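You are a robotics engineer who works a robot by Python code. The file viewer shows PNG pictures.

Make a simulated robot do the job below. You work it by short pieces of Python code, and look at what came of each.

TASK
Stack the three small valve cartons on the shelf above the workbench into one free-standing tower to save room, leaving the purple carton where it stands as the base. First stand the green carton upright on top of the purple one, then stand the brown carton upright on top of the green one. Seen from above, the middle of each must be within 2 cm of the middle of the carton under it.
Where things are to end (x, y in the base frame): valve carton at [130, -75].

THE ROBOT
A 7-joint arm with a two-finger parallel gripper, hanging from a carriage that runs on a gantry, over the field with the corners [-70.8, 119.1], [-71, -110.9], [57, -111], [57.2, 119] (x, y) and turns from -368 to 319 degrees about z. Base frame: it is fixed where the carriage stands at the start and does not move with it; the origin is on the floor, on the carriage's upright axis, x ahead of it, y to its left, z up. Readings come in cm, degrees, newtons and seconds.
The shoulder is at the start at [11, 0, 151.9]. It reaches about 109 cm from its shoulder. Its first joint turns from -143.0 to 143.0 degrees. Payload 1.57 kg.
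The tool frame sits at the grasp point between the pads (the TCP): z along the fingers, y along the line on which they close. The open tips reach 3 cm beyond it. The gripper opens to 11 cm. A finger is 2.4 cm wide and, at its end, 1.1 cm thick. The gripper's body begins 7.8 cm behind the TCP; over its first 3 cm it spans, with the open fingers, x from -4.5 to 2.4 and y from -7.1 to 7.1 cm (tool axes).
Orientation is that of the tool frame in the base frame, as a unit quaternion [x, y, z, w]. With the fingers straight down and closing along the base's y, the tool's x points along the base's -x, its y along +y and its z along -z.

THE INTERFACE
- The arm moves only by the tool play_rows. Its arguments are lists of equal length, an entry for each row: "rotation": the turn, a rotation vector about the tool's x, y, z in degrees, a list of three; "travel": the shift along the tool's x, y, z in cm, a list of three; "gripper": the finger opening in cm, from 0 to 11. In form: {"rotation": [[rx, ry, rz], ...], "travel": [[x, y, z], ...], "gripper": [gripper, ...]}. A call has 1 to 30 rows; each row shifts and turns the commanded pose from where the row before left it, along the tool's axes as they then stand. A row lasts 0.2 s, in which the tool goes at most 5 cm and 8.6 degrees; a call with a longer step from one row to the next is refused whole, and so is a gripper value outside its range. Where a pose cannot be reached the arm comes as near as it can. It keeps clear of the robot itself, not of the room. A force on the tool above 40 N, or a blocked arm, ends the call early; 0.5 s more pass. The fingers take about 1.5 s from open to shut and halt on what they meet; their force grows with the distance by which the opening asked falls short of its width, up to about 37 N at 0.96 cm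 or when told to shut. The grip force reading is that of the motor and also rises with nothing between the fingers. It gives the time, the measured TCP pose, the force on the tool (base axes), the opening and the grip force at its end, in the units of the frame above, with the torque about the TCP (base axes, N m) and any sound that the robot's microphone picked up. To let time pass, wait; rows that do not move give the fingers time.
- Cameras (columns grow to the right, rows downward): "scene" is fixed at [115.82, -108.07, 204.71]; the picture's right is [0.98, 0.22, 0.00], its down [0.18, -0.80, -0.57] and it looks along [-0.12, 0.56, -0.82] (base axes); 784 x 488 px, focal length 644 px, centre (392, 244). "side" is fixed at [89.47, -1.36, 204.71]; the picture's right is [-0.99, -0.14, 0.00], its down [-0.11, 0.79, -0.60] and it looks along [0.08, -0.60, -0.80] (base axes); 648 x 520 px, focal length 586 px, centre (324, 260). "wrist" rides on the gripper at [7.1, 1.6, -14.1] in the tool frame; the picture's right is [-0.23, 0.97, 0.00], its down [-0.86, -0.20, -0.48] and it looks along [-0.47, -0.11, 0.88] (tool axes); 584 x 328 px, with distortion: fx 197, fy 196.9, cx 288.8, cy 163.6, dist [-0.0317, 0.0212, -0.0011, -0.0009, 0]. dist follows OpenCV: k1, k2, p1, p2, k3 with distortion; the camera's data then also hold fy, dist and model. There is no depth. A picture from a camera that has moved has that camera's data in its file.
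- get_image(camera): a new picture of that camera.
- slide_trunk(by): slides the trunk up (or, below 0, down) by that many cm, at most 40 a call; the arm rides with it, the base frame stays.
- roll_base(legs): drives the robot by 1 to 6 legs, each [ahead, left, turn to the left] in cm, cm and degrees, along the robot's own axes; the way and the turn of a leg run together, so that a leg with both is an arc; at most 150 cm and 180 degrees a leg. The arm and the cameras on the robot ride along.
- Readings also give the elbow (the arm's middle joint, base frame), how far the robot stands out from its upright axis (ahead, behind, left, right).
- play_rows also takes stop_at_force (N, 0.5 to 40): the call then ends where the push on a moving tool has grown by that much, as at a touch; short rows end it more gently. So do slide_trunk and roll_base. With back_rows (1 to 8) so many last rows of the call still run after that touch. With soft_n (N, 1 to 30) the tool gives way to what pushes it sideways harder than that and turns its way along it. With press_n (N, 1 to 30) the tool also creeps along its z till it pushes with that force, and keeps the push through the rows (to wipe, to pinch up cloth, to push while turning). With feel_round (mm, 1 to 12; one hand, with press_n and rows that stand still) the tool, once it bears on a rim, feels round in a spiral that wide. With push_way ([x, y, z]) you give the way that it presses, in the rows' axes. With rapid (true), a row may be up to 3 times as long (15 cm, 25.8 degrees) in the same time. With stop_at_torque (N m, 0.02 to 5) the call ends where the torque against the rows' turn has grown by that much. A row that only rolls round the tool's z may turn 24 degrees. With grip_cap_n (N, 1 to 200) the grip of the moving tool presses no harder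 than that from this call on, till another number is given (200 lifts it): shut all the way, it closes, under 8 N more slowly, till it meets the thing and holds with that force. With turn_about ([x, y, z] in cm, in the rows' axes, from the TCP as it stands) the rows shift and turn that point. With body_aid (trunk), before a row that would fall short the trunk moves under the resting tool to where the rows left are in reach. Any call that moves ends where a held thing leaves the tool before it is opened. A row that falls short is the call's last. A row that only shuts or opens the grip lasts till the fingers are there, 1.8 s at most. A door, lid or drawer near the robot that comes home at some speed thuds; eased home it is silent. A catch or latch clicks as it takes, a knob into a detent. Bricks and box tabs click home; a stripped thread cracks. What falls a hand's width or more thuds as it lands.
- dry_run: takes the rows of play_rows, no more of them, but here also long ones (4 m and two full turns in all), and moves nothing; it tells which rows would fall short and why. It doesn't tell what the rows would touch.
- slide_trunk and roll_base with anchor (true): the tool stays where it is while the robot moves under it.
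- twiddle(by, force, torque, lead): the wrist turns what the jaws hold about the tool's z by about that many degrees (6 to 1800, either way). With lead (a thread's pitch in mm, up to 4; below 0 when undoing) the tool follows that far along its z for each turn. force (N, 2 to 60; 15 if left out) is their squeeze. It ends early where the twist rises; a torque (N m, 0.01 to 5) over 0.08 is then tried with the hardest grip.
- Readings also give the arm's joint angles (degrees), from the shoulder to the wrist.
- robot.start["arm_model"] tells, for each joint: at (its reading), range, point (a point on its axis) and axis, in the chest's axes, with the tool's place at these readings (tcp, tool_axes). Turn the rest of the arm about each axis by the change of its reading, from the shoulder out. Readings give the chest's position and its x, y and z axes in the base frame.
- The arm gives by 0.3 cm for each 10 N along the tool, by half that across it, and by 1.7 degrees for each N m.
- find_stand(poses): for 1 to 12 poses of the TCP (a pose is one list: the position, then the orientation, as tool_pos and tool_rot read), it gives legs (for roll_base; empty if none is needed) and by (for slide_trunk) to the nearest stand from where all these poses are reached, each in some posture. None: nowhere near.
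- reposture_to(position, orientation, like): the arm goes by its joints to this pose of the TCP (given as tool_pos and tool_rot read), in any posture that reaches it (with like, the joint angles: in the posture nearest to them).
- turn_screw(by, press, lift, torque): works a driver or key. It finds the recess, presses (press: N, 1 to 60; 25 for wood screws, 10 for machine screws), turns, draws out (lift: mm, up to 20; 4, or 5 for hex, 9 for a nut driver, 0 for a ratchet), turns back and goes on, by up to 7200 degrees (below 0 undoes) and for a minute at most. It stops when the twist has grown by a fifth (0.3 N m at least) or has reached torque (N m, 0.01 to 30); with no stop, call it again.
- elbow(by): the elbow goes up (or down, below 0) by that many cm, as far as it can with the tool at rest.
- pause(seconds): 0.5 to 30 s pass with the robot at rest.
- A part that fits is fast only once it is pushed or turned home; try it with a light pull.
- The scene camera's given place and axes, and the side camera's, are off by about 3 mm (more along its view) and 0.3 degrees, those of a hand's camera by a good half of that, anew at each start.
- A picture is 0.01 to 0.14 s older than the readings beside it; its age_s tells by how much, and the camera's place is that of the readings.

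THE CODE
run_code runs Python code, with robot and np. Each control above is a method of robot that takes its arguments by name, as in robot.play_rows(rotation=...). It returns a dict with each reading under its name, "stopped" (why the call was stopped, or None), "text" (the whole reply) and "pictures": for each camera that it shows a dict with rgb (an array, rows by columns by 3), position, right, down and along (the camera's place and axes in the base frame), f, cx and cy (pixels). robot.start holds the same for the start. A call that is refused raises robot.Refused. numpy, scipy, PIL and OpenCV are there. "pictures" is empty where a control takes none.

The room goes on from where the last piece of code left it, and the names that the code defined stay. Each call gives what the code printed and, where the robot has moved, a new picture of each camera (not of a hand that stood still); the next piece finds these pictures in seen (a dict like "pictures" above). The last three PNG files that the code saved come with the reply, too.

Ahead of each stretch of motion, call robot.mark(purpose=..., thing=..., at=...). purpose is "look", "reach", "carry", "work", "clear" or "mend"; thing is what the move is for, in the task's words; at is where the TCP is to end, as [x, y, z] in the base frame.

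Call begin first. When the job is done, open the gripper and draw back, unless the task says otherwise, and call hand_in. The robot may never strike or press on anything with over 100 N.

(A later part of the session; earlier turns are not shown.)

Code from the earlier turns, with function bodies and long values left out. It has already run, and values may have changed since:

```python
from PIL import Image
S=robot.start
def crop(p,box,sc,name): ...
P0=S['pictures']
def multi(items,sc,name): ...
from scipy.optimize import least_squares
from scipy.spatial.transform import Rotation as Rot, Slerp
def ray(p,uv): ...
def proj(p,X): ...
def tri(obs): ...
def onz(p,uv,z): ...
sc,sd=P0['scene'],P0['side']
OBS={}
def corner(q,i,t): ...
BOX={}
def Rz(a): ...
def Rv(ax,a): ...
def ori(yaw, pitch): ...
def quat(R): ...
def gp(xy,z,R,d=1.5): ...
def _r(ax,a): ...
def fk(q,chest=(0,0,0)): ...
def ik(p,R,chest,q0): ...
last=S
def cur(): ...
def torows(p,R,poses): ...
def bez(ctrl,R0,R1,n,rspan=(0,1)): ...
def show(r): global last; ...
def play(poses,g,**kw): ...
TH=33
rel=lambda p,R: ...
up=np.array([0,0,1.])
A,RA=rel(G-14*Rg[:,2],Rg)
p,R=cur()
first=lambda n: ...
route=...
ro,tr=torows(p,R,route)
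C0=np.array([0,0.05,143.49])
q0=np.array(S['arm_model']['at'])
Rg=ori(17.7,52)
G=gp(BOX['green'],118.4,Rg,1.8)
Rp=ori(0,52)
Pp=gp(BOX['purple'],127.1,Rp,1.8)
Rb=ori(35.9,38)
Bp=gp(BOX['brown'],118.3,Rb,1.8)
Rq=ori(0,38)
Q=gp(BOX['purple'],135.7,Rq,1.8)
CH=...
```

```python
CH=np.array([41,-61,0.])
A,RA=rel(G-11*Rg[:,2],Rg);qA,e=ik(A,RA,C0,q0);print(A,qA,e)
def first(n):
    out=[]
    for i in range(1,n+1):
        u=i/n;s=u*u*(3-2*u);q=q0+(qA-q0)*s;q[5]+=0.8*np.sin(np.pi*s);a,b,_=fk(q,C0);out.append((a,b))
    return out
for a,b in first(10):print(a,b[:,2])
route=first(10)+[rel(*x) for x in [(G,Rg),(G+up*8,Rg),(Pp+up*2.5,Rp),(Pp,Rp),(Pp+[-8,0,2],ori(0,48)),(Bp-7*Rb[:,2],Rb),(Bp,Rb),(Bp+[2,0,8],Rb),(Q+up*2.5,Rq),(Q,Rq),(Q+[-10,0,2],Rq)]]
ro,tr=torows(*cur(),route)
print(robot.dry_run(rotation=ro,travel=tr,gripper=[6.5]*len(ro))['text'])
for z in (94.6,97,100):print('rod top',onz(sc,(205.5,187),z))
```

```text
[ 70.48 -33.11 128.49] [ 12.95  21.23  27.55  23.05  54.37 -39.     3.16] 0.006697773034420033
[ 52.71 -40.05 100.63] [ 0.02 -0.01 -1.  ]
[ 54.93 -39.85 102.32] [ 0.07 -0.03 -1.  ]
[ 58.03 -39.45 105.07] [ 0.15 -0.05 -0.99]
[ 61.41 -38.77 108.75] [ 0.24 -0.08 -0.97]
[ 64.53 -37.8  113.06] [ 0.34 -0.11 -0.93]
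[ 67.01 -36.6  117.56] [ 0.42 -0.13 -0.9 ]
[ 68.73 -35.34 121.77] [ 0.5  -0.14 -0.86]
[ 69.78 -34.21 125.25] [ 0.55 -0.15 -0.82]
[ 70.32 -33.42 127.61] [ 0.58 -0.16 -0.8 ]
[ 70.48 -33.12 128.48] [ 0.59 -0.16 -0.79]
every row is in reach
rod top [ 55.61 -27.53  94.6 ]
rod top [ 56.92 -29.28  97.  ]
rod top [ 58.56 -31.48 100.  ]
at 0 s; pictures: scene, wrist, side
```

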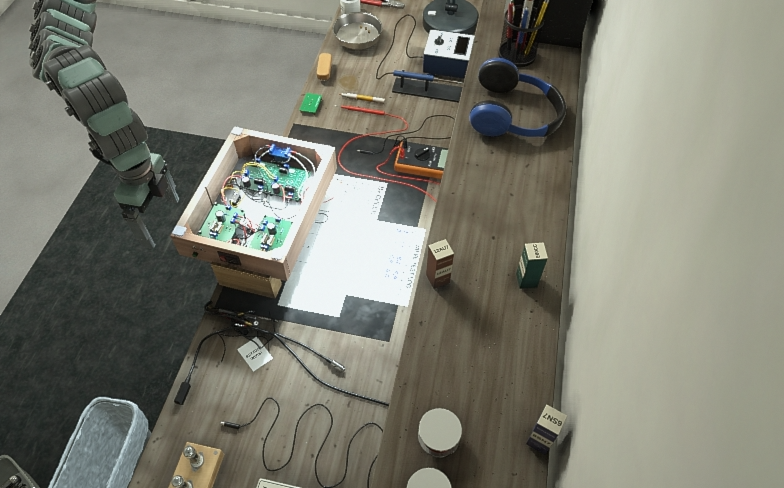

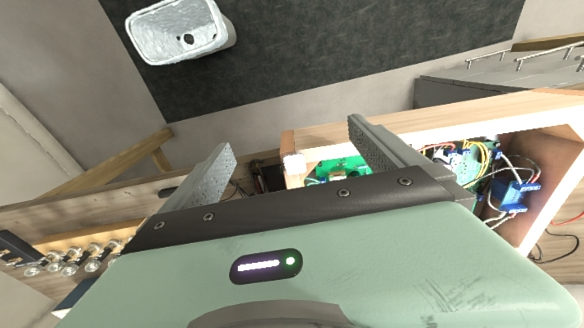

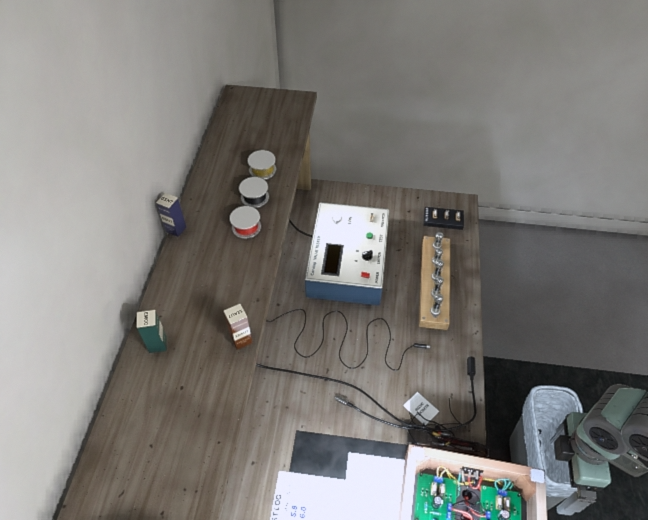

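```python
multi([(sc,(175,165,245,245)),(sd,(490,440,560,520))],10,'a.png')
for z in (92,94.6,97,100,103):print(z,proj(sd,onz(sc,(205.5,187),z)),proj(P0['wrist'],onz(sc,(205.5,187),z)))
```

```text
92 [[544.98 565.17]] [[415.34 119.02]]
94.6 [[540.08 548.85]] [[409.79 142.4 ]]
97 [[535.48 533.55]] [[403.91 166.99]]
100 [[529.63 514.1 ]] [[395.23 202.74]]
103 [[523.66 494.28]] [[384.68 245.45]]
at 0 s; pictures: a.png
```

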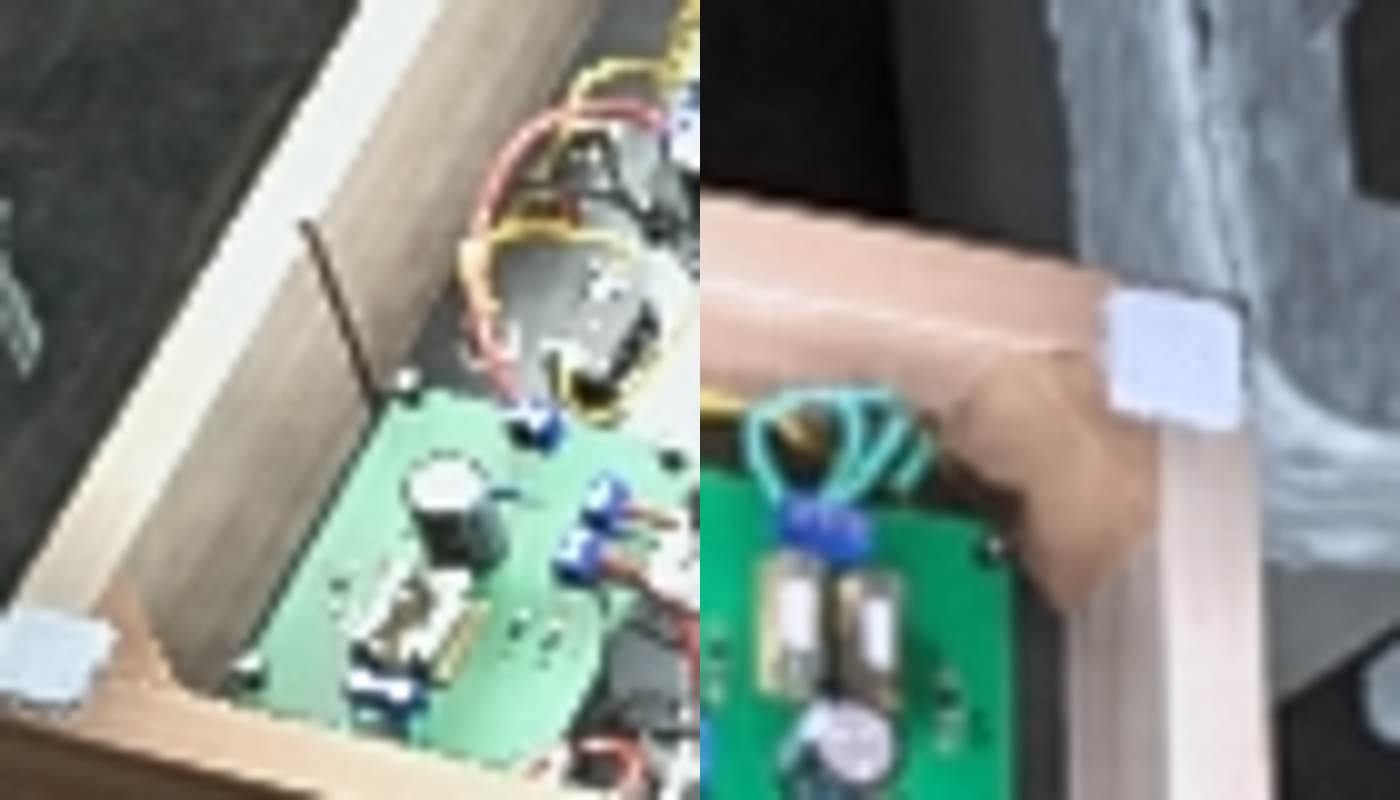

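```python
robot.mark(purpose="reach",thing="green carton",at=G.round(1).tolist())
r=play(first(14),np.linspace(10.6,6.5,14))
```

```text
t: 3.2
tool_pos: [70.5, -33.07, 128.56]
tool_rot: [0.126, 0.937, -0.043, 0.323]
force: [0.0, -0.4, 0.0]
wrist_torque: [-0.04, -0.01, 0.01]
gripper_width: 6.47
gripper_force: 0.1
joint angles: [9.8, 21.2, 30.3, 22.4, 56.7, -38.5, 2.6]
elbow: [39.28, -25.55, 134.64]
joints allow a turn about the tool's z of: [170.0, -170.0]
trunk travel left (down, up): [-53.2, 6.3]
robot x, y, heading: [0.03, 0.14, -0.1]
stands out: [74.2, 14.0, 10.0, 38.1]
chest position: [0.12, 0.06, 143.35]
chest axes: [[1.0, 0.0, -0.0001], [0.0, 1.0, 0.0], [0.0001, 0.0, 1.0]]
at 3 s; pictures: scene, wrist, side
```

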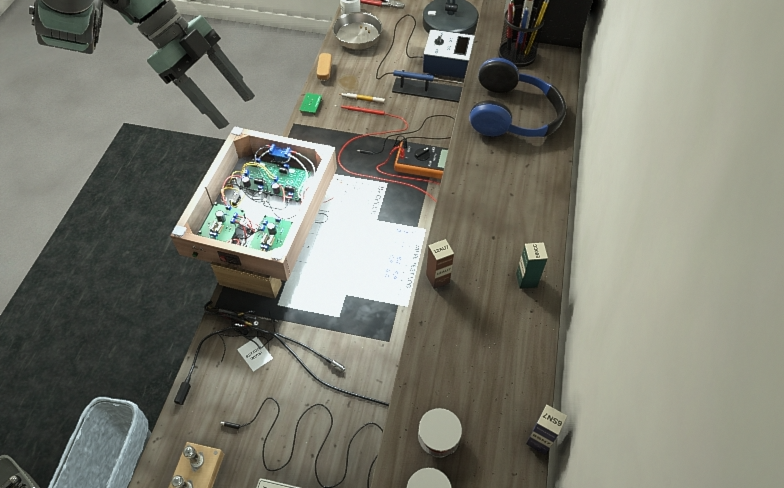

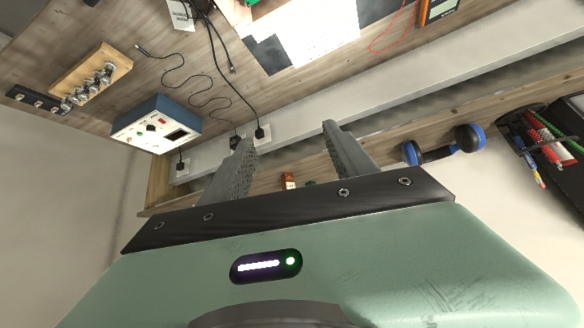

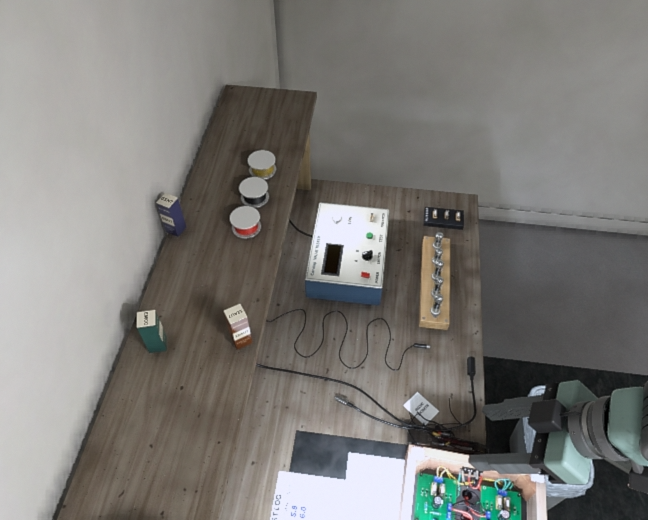

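```python
v=Rz(-TH/2)@CH/np.sinc(np.radians(TH/2)/np.pi);print(v)
show(robot.roll_base(legs=[[float(v[0]),float(v[1]),TH]]))
print(G-11*Rg[:,2])
```

```text
[ 22.29 -71.11   0.  ]
t: 7.3
tool_pos: [118.41, -50.63, 128.37]
tool_rot: [-0.146, 0.934, 0.052, 0.322]
force: [-0.7, 0.3, 0.7]
wrist_torque: [-0.01, 0.02, -0.01]
gripper_width: 6.47
gripper_force: 0.0
joint angles: [9.8, 21.2, 30.2, 22.4, 56.7, -38.4, 2.5]
elbow: [88.25, -61.34, 134.44]
trunk travel left (down, up): [-53.2, 6.3]
robot x, y, heading: [41.09, -61.26, 33.2]
stands out: [74.2, 14.0, 10.0, 38.1]
chest position: [41.36, -61.51, 143.41]
chest axes: [[0.8365, 0.548, 0.0], [-0.548, 0.8365, 0.0], [0.0, 0.0, 1.0]]
[118.14 -50.39 128.49]
at 7 s; pictures: scene, wrist, side
```

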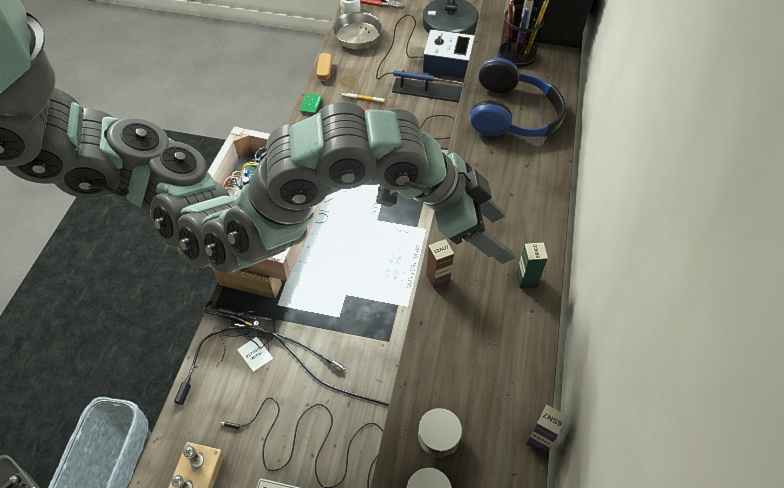

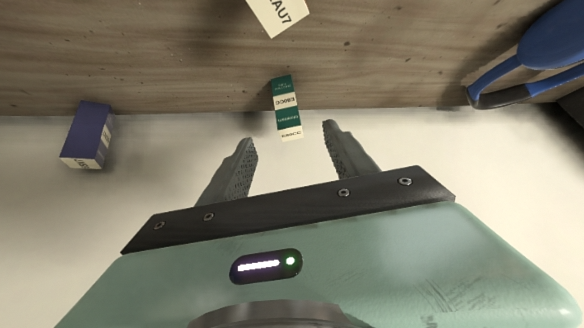

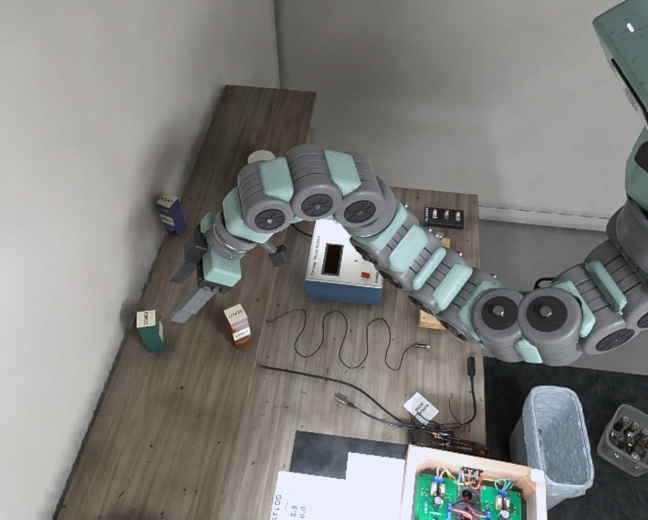

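```python
from PIL import ImageDraw
P1=dict(seen);L1=last
def boxedges(q):
    E=[]
    for i in range(4):
        E+=[(corner(q,i,1),corner(q,(i+1)%4,1)),(corner(q,i,0),corner(q,(i+1)%4,0)),(corner(q,i,0),corner(q,i,1))]
    return E
def tipedges():
    p,R=cur();w=last['gripper_width']/2;E=[]
    for s in (-1,1):
        c=[p+R@[x,s*y,3] for x,y in ((-1.2,w),(1.2,w),(1.2,w+1.1),(-1.2,w+1.1))]
        E+=[(c[i],c[i-1]) for i in range(4)]
    return E
def over(p,box,s,E,name=None):
    im=Image.fromarray(np.asarray(p['rgb']).astype('uint8')).crop(box);im=im.resize((im.width*s,im.height*s),Image.BICUBIC);d=ImageDraw.Draw(im)
    for a,b in E:
        u=(proj(p,np.linspace(a,b,6))-box[:2])*s;d.line([tuple(x) for x in u],fill=(255,0,0),width=1)
    if name:im.save(name)
    return im
E=sum([boxedges(q) for q in BOX.values()],[])+tipedges()
over(P1['wrist'],(40,0,380,200),4,E,'a.png');over(P1['scene'],(365,150,565,300),6,E,'b.png');over(P1['side'],(120,200,310,360),6,E,'c.png')
X,e=tri([(P1['scene'],(386,195)),(P1['side'],(279,257))]);p,R=cur();print(X,e,R.T@(X-p))
```

```text
[103.08 -53.22 135.38] 0.2870325464405674 [  7.79   2.24 -15.  ]
at 7 s; pictures: a.png, b.png, c.png
```

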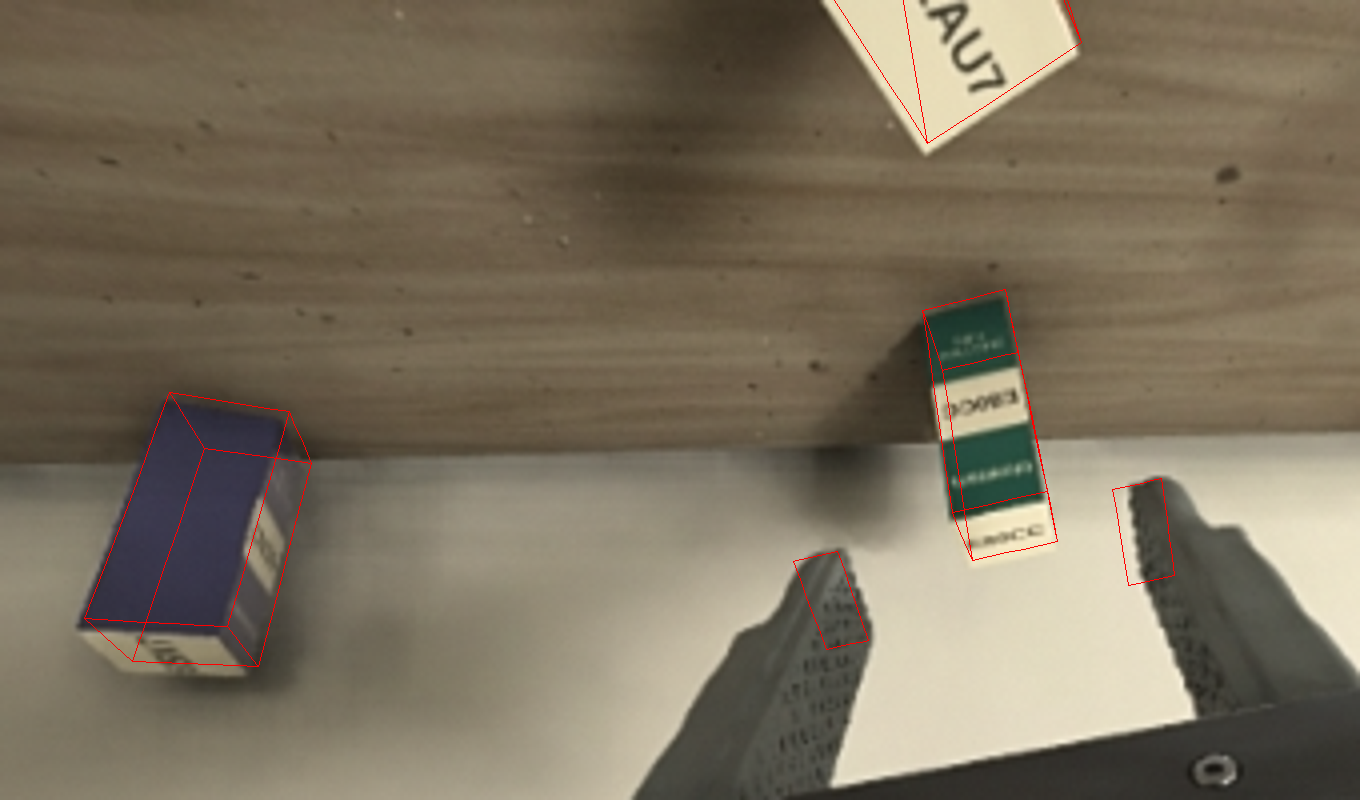

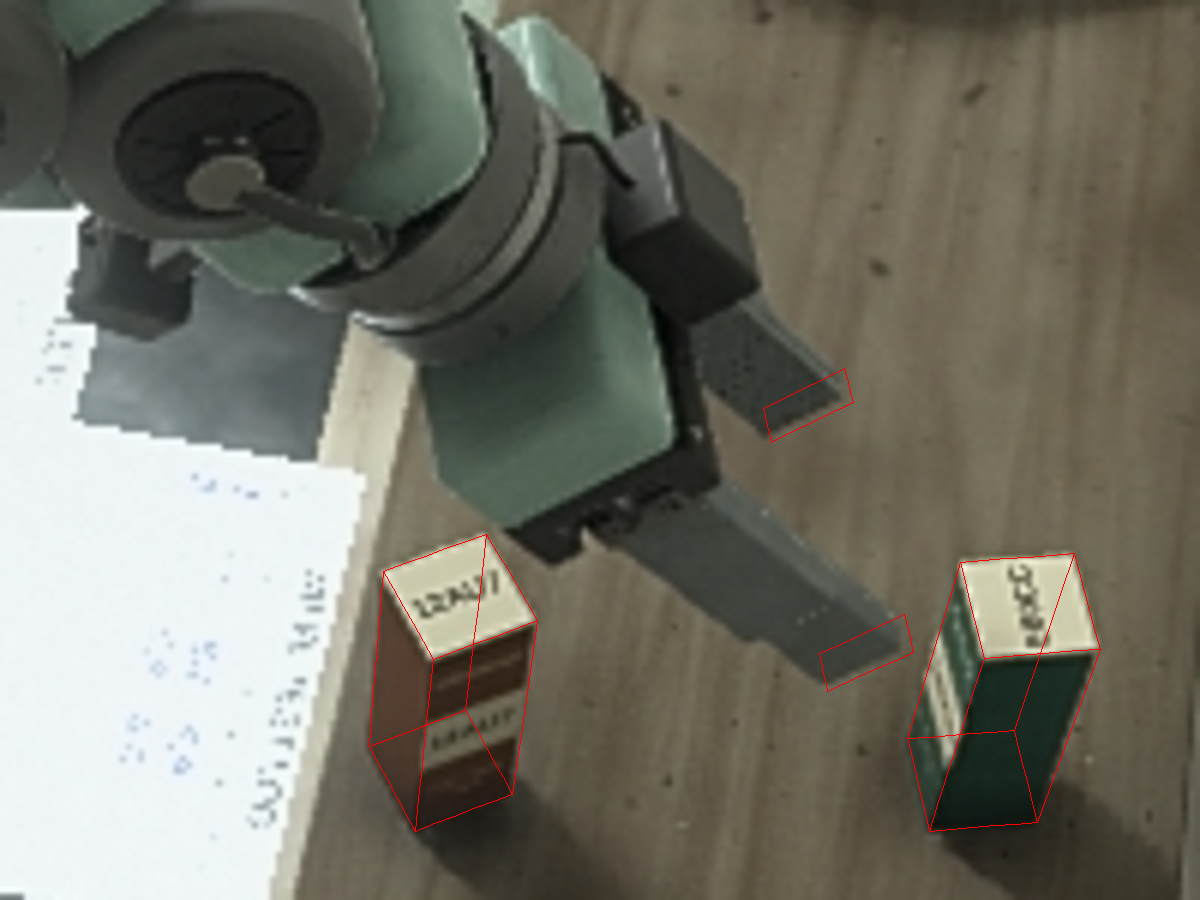

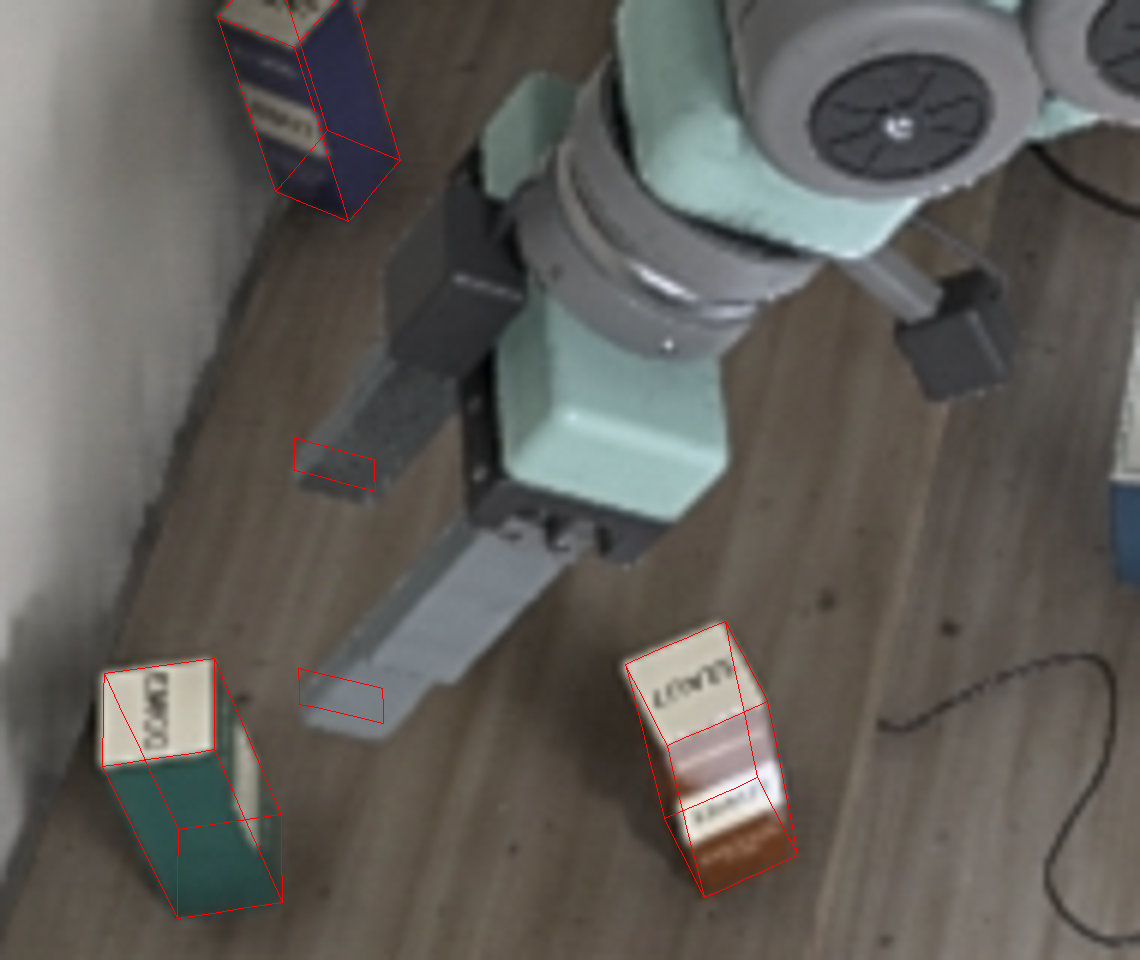

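```python
fw=lambda u:np.array([40,0])+np.array(u)/4;fs=lambda u:np.array([365,150])+np.array(u)/6;fd=lambda u:np.array([120,200])+np.array(u)/6
CO=[(n,c,P0[c],i,t,u) for n in OBS for c,i,t,u in OBS[n]]
for n,l in {'brown':[(2,1,(926,156)),(1,1,(1081,52))],'green':[(3,1,(950,521)),(0,1,(1044,500)),(2,1,(971,568)),(1,1,(1056,549)),(3,0,(921,315)),(0,0,(1004,295))],'purple':[(3,1,(77,629)),(0,1,(220,635)),(1,1,(251,676)),(2,1,(124,671)),(3,0,(165,399)),(0,0,(283,417))]}.items():
    CO+=[(n,'wrist',P1['wrist'],i,t,fw(u)) for i,t,u in l]
pR=cur();w1=6.47/2
TO=[(c,P1[c],pR,w1,sx,sy,o,u) for c,sx,sy,o,u in [('scene',1,-1,1,fs((822,686))),('scene',-1,-1,1,fs((903,648))),('scene',1,1,0,fs((769,436))),('scene',-1,1,0,fs((843,398))),
('side',-1,1,1,fd((303,724))),('side',1,1,1,fd((385,742))),('side',-1,-1,0,fd((296,484))),('side',1,-1,0,fd((372,503))),
('wrist',1,-1,0,fw((843,549))),('wrist',-1,-1,0,fw((872,637))),('wrist',1,1,0,fw((1128,486))),('wrist',-1,1,0,fw((1143,580)))]]
def adj(p,e):
    M=np.array([p['right'],p['down'],p['along']]).T;q=dict(p);q['position']=np.array(p['position'])+M@e[:3]
    M=M@Rot.from_rotvec(np.radians(e[3:])).as_matrix();q['right'],q['down'],q['along']=M.T;return q
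NM=['purple','green','brown'];CM=['scene','side','wrist']
def unpack(x):
    B={n:np.array([x[3*i],x[3*i+1],x[9],x[3*i+2],x[10],x[10],x[11]]) for i,n in enumerate(NM)}
    return B,{c:x[12+6*i:18+6*i] for i,c in enumerate(CM)},x[30:33]
def res(x):
    B,Ec,t=unpack(x);r=[]
    for n,c,p,i,tt,u in CO:r+=list((proj(adj(p,Ec[c]),corner(B[n],i,tt))[0]-u)/0.5)
    for c,p,(tp,tR),w,sx,sy,o,u in TO:r+=list((proj(adj(p,Ec[c]),tp+tR@[sx*(1.2+t[2]),sy*(w+t[0]+o*(1.1+t[1])),3])[0]-u)/0.7)
    for c in CM:r+=list(Ec[c]/(np.array([.3,.3,.5,.3,.3,.3])*(0.6 if c=='wrist' else 1)))
    return np.r_[r,t/0.2]
x0=np.r_[np.concatenate([BOX[n][[0,1,3]] for n in NM]),112.5,3.03,8.7,np.zeros(21)]
sol=least_squares(res,x0);B2,EC,tt=unpack(sol.x);print(B2,EC,tt,np.sqrt(np.mean(sol.fun**2)),sep='\n')
print('wall',tri([(adj(sc,EC['scene']),(573,303)),(adj(sd,EC['side']),(123.3,303.3))]))
```

```text
{'purple': array([130.26, -74.8 , 112.87, -18.62,   3.01,   3.01,   8.72]), 'green': array([125.76, -48.33, 112.87,  17.87,   3.01,   3.01,   8.72]), 'brown': array([111.25, -51.21, 112.87,  36.32,   3.01,   3.01,   8.72])}
{'scene': array([ 0.16, -0.03,  0.05, -0.06,  0.02,  0.12]), 'side': array([-0.  , -0.23, -0.11,  0.1 ,  0.02,  0.14]), 'wrist': array([-0.18,  0.06,  0.08, -0.06, -0.09, -0.12])}
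[ 0.1  -0.06 -0.05]
0.4122366998218444
wall (array([132.84, -53.53, 116.86]), np.float64(0.05336744877167295))
at 7 s; pictures: none, as the robot has not moved
```

```python
Z0=112.87;H=8.72
Rg=ori(17.9,52);G=gp(B2['green'],Z0+6.0,Rg,1.8);print(G,quat(Rg))
robot.mark(purpose="reach",thing="green carton",at=G.round(1).tolist())
p,R=cur();r=play(bez([p,G],R,Rg,9),np.linspace(6.5,5.0,9))
E=sum([boxedges(q) for q in B2.values()],[])+tipedges()
pw=robot.get_image(camera='wrist')['pictures']['wrist']
over(adj(pw,EC['wrist']),(200,60,380,210),6,E,'a.png');
```

```text
[124.71 -48.67 120.29] [-0.14709667433214488, 0.9340063946268161, 0.050649446795634614, 0.32160419265913687]
t: 9.6
tool_pos: [124.75, -48.87, 120.34]
tool_rot: [-0.15, 0.933, 0.054, 0.321]
force: [-0.4, -0.5, 0.2]
wrist_torque: [0.01, -0.02, 0.0]
gripper_width: 5.01
gripper_force: 0.0
joint angles: [4.4, 20.7, 26.3, 17.6, 41.3, -33.4, -8.4]
elbow: [90.51, -56.87, 129.98]
joints allow a turn about the tool's z of: [190.0, -160.0]
trunk travel left (down, up): [-53.2, 6.3]
robot x, y, heading: [41.09, -61.28, 33.2]
stands out: [80.3, 14.0, 10.0, 39.7]
chest position: [41.37, -61.53, 143.41]
chest axes: [[0.8365, 0.548, -0.0001], [-0.548, 0.8365, 0.0], [0.0, 0.0, 1.0]]
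at 10 s; pictures: scene, wrist, side, a.png
```

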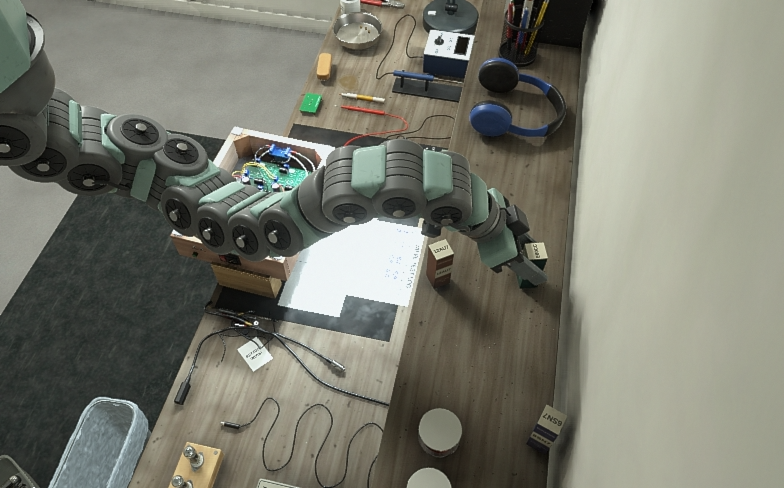

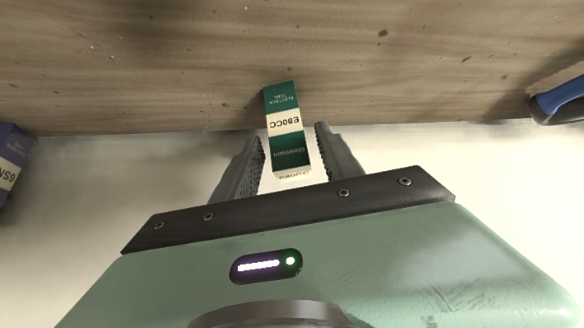

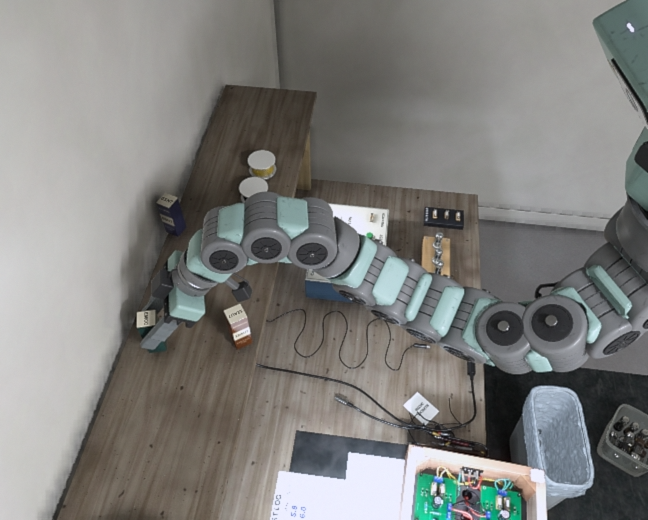

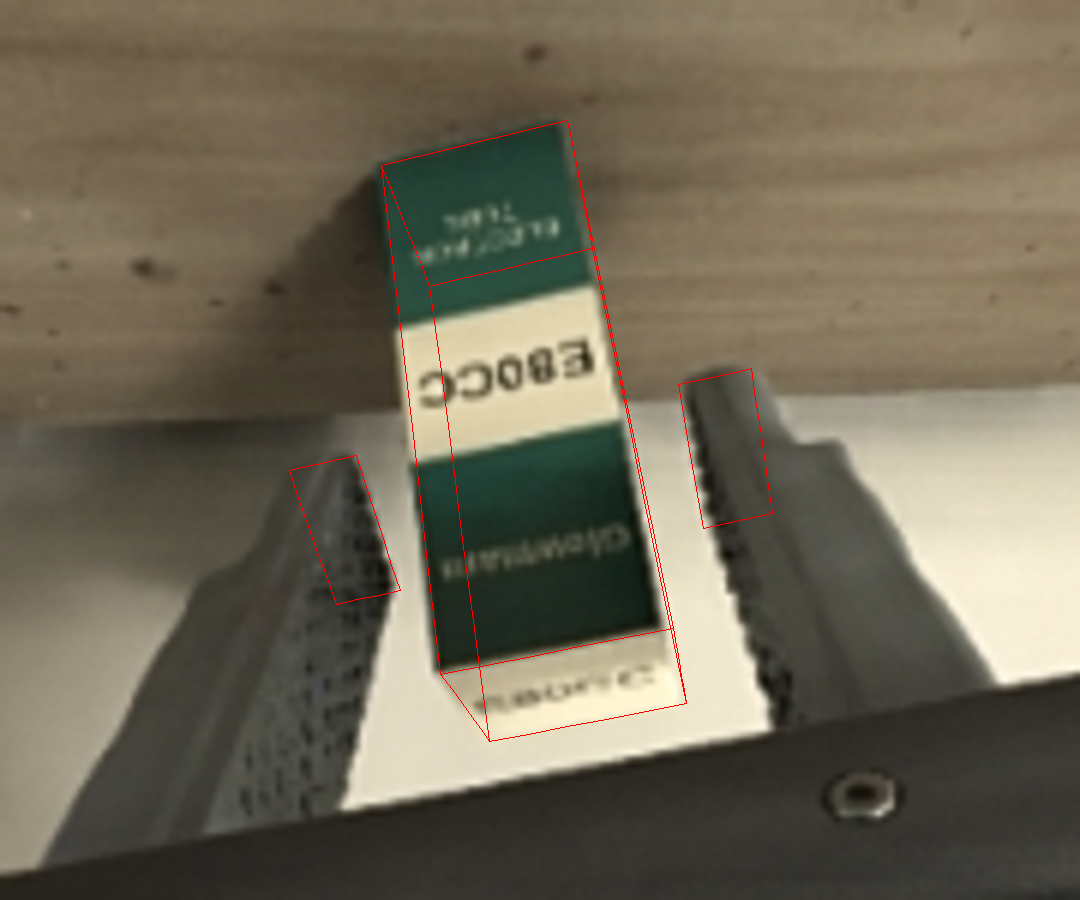

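```python
z3=[[0,0,0]]
show(robot.play_rows(rotation=z3,travel=z3,gripper=[0],grip_cap_n=10))
Gm,Rgm=cur()
E=sum([boxedges(q) for q in B2.values()],[])+tipedges()
pw=robot.get_image(camera='wrist')['pictures']['wrist'];pw_g=pw
over(adj(pw,EC['wrist']),(200,60,380,210),6,E,'a.png');
```

```text
t: 11.5
tool_pos: [124.7, -48.74, 120.34]
tool_rot: [-0.146, 0.934, 0.051, 0.322]
force: [-0.9, -0.5, 0.0]
mean force: [-0.05, -0.19, 0.05]
wrist_torque: [-0.02, 0.02, 0.01]
gripper_width: 2.94
gripper_force: 9.4
joint angles: [4.2, 20.7, 26.3, 17.7, 41.0, -33.4, -7.8]
elbow: [90.38, -56.64, 130.11]
joints allow a turn about the tool's z of: [190.0, -160.0]
trunk travel left (down, up): [-53.2, 6.3]
robot x, y, heading: [41.09, -61.27, 33.2]
stands out: [80.0, 14.0, 10.0, 39.6]
chest position: [41.37, -61.52, 143.41]
chest axes: [[0.8365, 0.548, 0.0], [-0.548, 0.8365, 0.0], [0.0, 0.0, 1.0]]
at 12 s; pictures: scene, wrist, side, a.png
```

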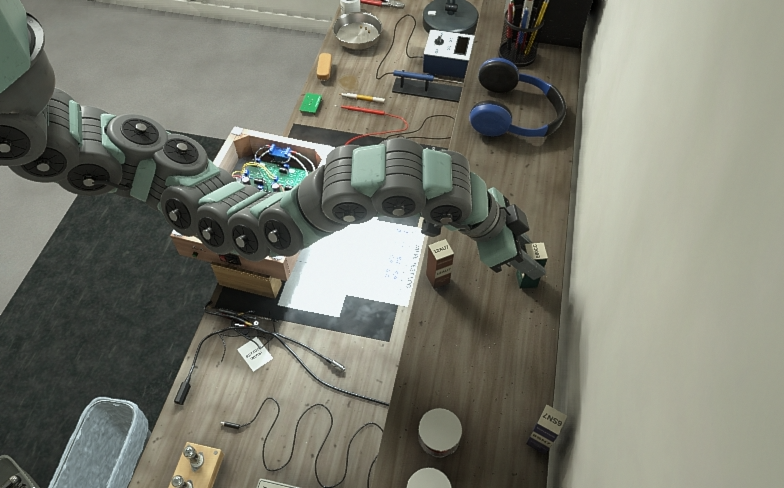

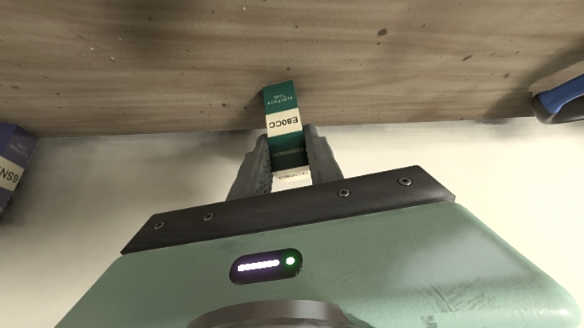

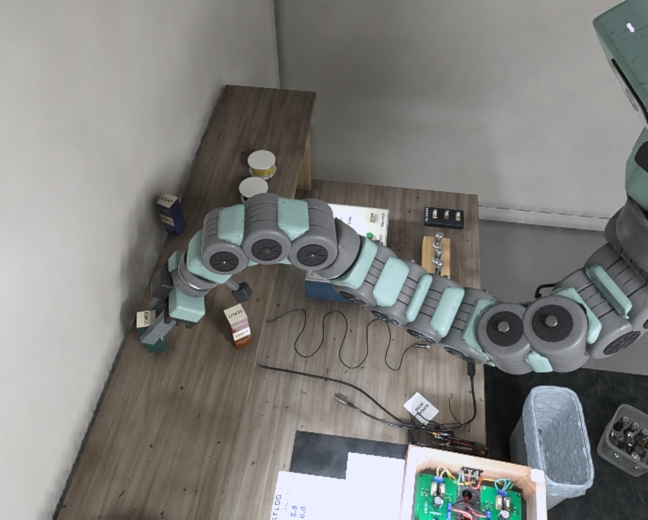

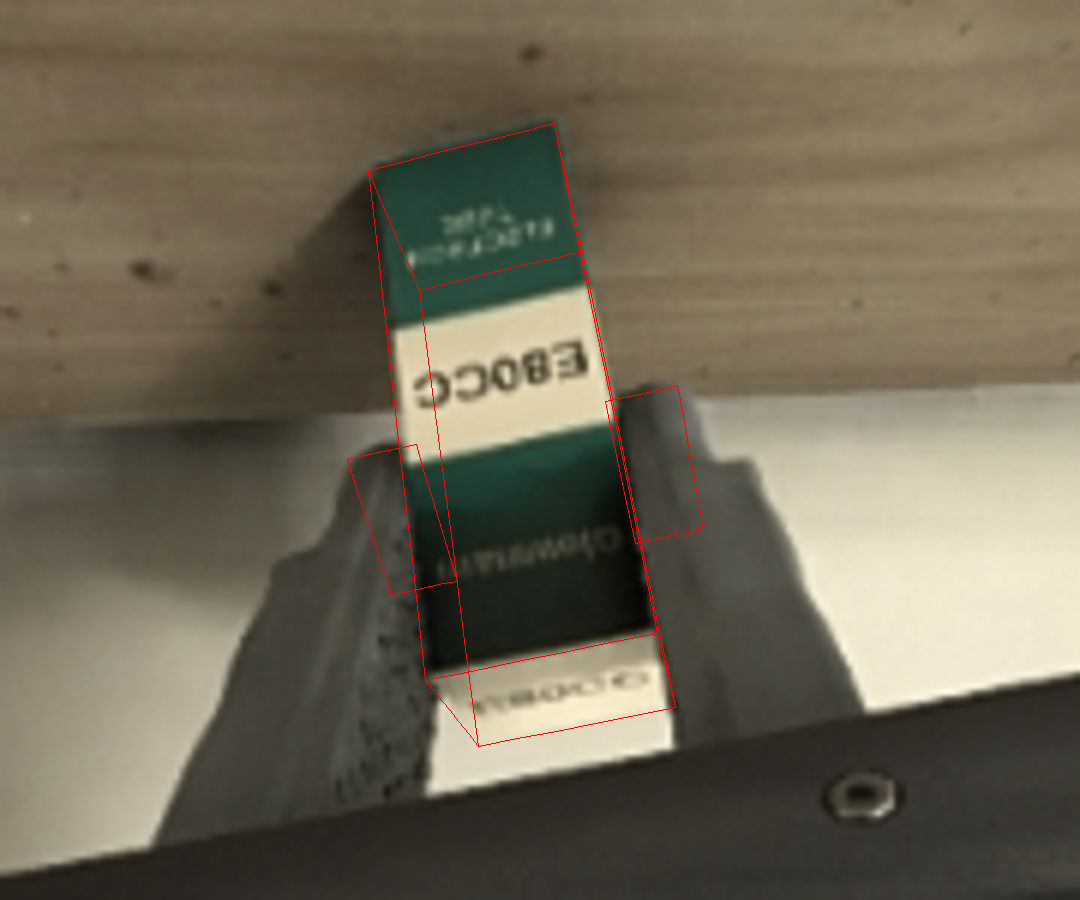

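```python
cmd=(G.copy(),Rg.copy())
def play(poses,g,check=True,**kw):
    global cmd
    ro,tr=torows(*cmd,poses);g=[g]*len(ro) if np.isscalar(g) else list(g);g=[float(x) for x in g]
    if check:
        t=robot.dry_run(rotation=ro,travel=tr,gripper=g)['text']
        if 'every row is in reach' not in t:raise RuntimeError(t)
    r=robot.play_rows(rotation=ro,travel=tr,gripper=g,**kw);show(r)
    cmd=poses[-1] if r['stopped'] is None else cur()
    return r
Rp=ori(0,52);Pp=gp([130.22,-74.8],Z0+H+6.0,Rp,1.8);print(Pp)
path=bez([G,G+up*12,Pp+[-1,2,7],Pp+up*1.2],Rg,Rp,18,(0.12,0.85))
print(np.array([x[0]-Pp for x in path]))
robot.mark(purpose="carry",thing="green carton",at=Pp.round(1).tolist())
r=play(path,0)
def held(q,p0,R0):
    p,R=cur();return [(p+R@R0.T@(a-p0),p+R@R0.T@(b-p0)) for a,b in boxedges(q)]
E=boxedges(B2['purple'])+held(B2['green'],G,Rg)+tipedges()
def pics():return {c:adj(robot.get_image(camera=c)['pictures'][c],EC[c]) for c in CM}
P2=pics()
over(P2['wrist'],(200,30,380,210),6,E,'a.png');over(P2['scene'],(505,365,605,465),10,E,'b.png');over(P2['side'],(110,140,210,245),10,E,'c.png');
```

```text
[129.11 -74.8  129.01]
[[-4.4  26.13 -8.42]
 [-4.39 26.06 -7.58]
 [-4.36 25.78 -6.28]
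 [-4.26 25.13 -4.68]
 [-4.1  23.98 -2.96]
 [-3.86 22.33 -1.29]
 [-3.55 20.27  0.19]
 [-3.2  17.91  1.45]
 [-2.82 15.36  2.45]
 [-2.41 12.72  3.19]
 [-1.99 10.1   3.66]
 [-1.57  7.58  3.88]
 [-1.17  5.26  3.82]
 [-0.8   3.24  3.49]
 [-0.46  1.64  2.9 ]
 [-0.21  0.59  2.15]
 [-0.05  0.11  1.47]
 [ 0.    0.    1.2 ]]
t: 15.8
tool_pos: [129.19, -74.67, 130.36]
tool_rot: [-0.001, 0.946, -0.003, 0.324]
force: [-0.7, 0.3, -0.5]
wrist_torque: [-0.01, 0.0, -0.01]
gripper_width: 2.94
gripper_force: 9.8
joint angles: [24.6, 31.8, 18.1, 7.9, 13.6, -30.5, -24.0]
elbow: [94.42, -66.29, 142.86]
joints allow a turn about the tool's z of: [200.0, -160.0]
trunk travel left (down, up): [-53.2, 6.3]
robot x, y, heading: [41.1, -61.27, 33.2]
stands out: [69.9, 14.0, 10.1, 62.9]
chest position: [41.37, -61.52, 143.41]
chest axes: [[0.8365, 0.548, 0.0], [-0.548, 0.8365, 0.0], [0.0, 0.0, 1.0]]
at 16 s; pictures: scene, wrist, side, a.png, b.png, c.png
```

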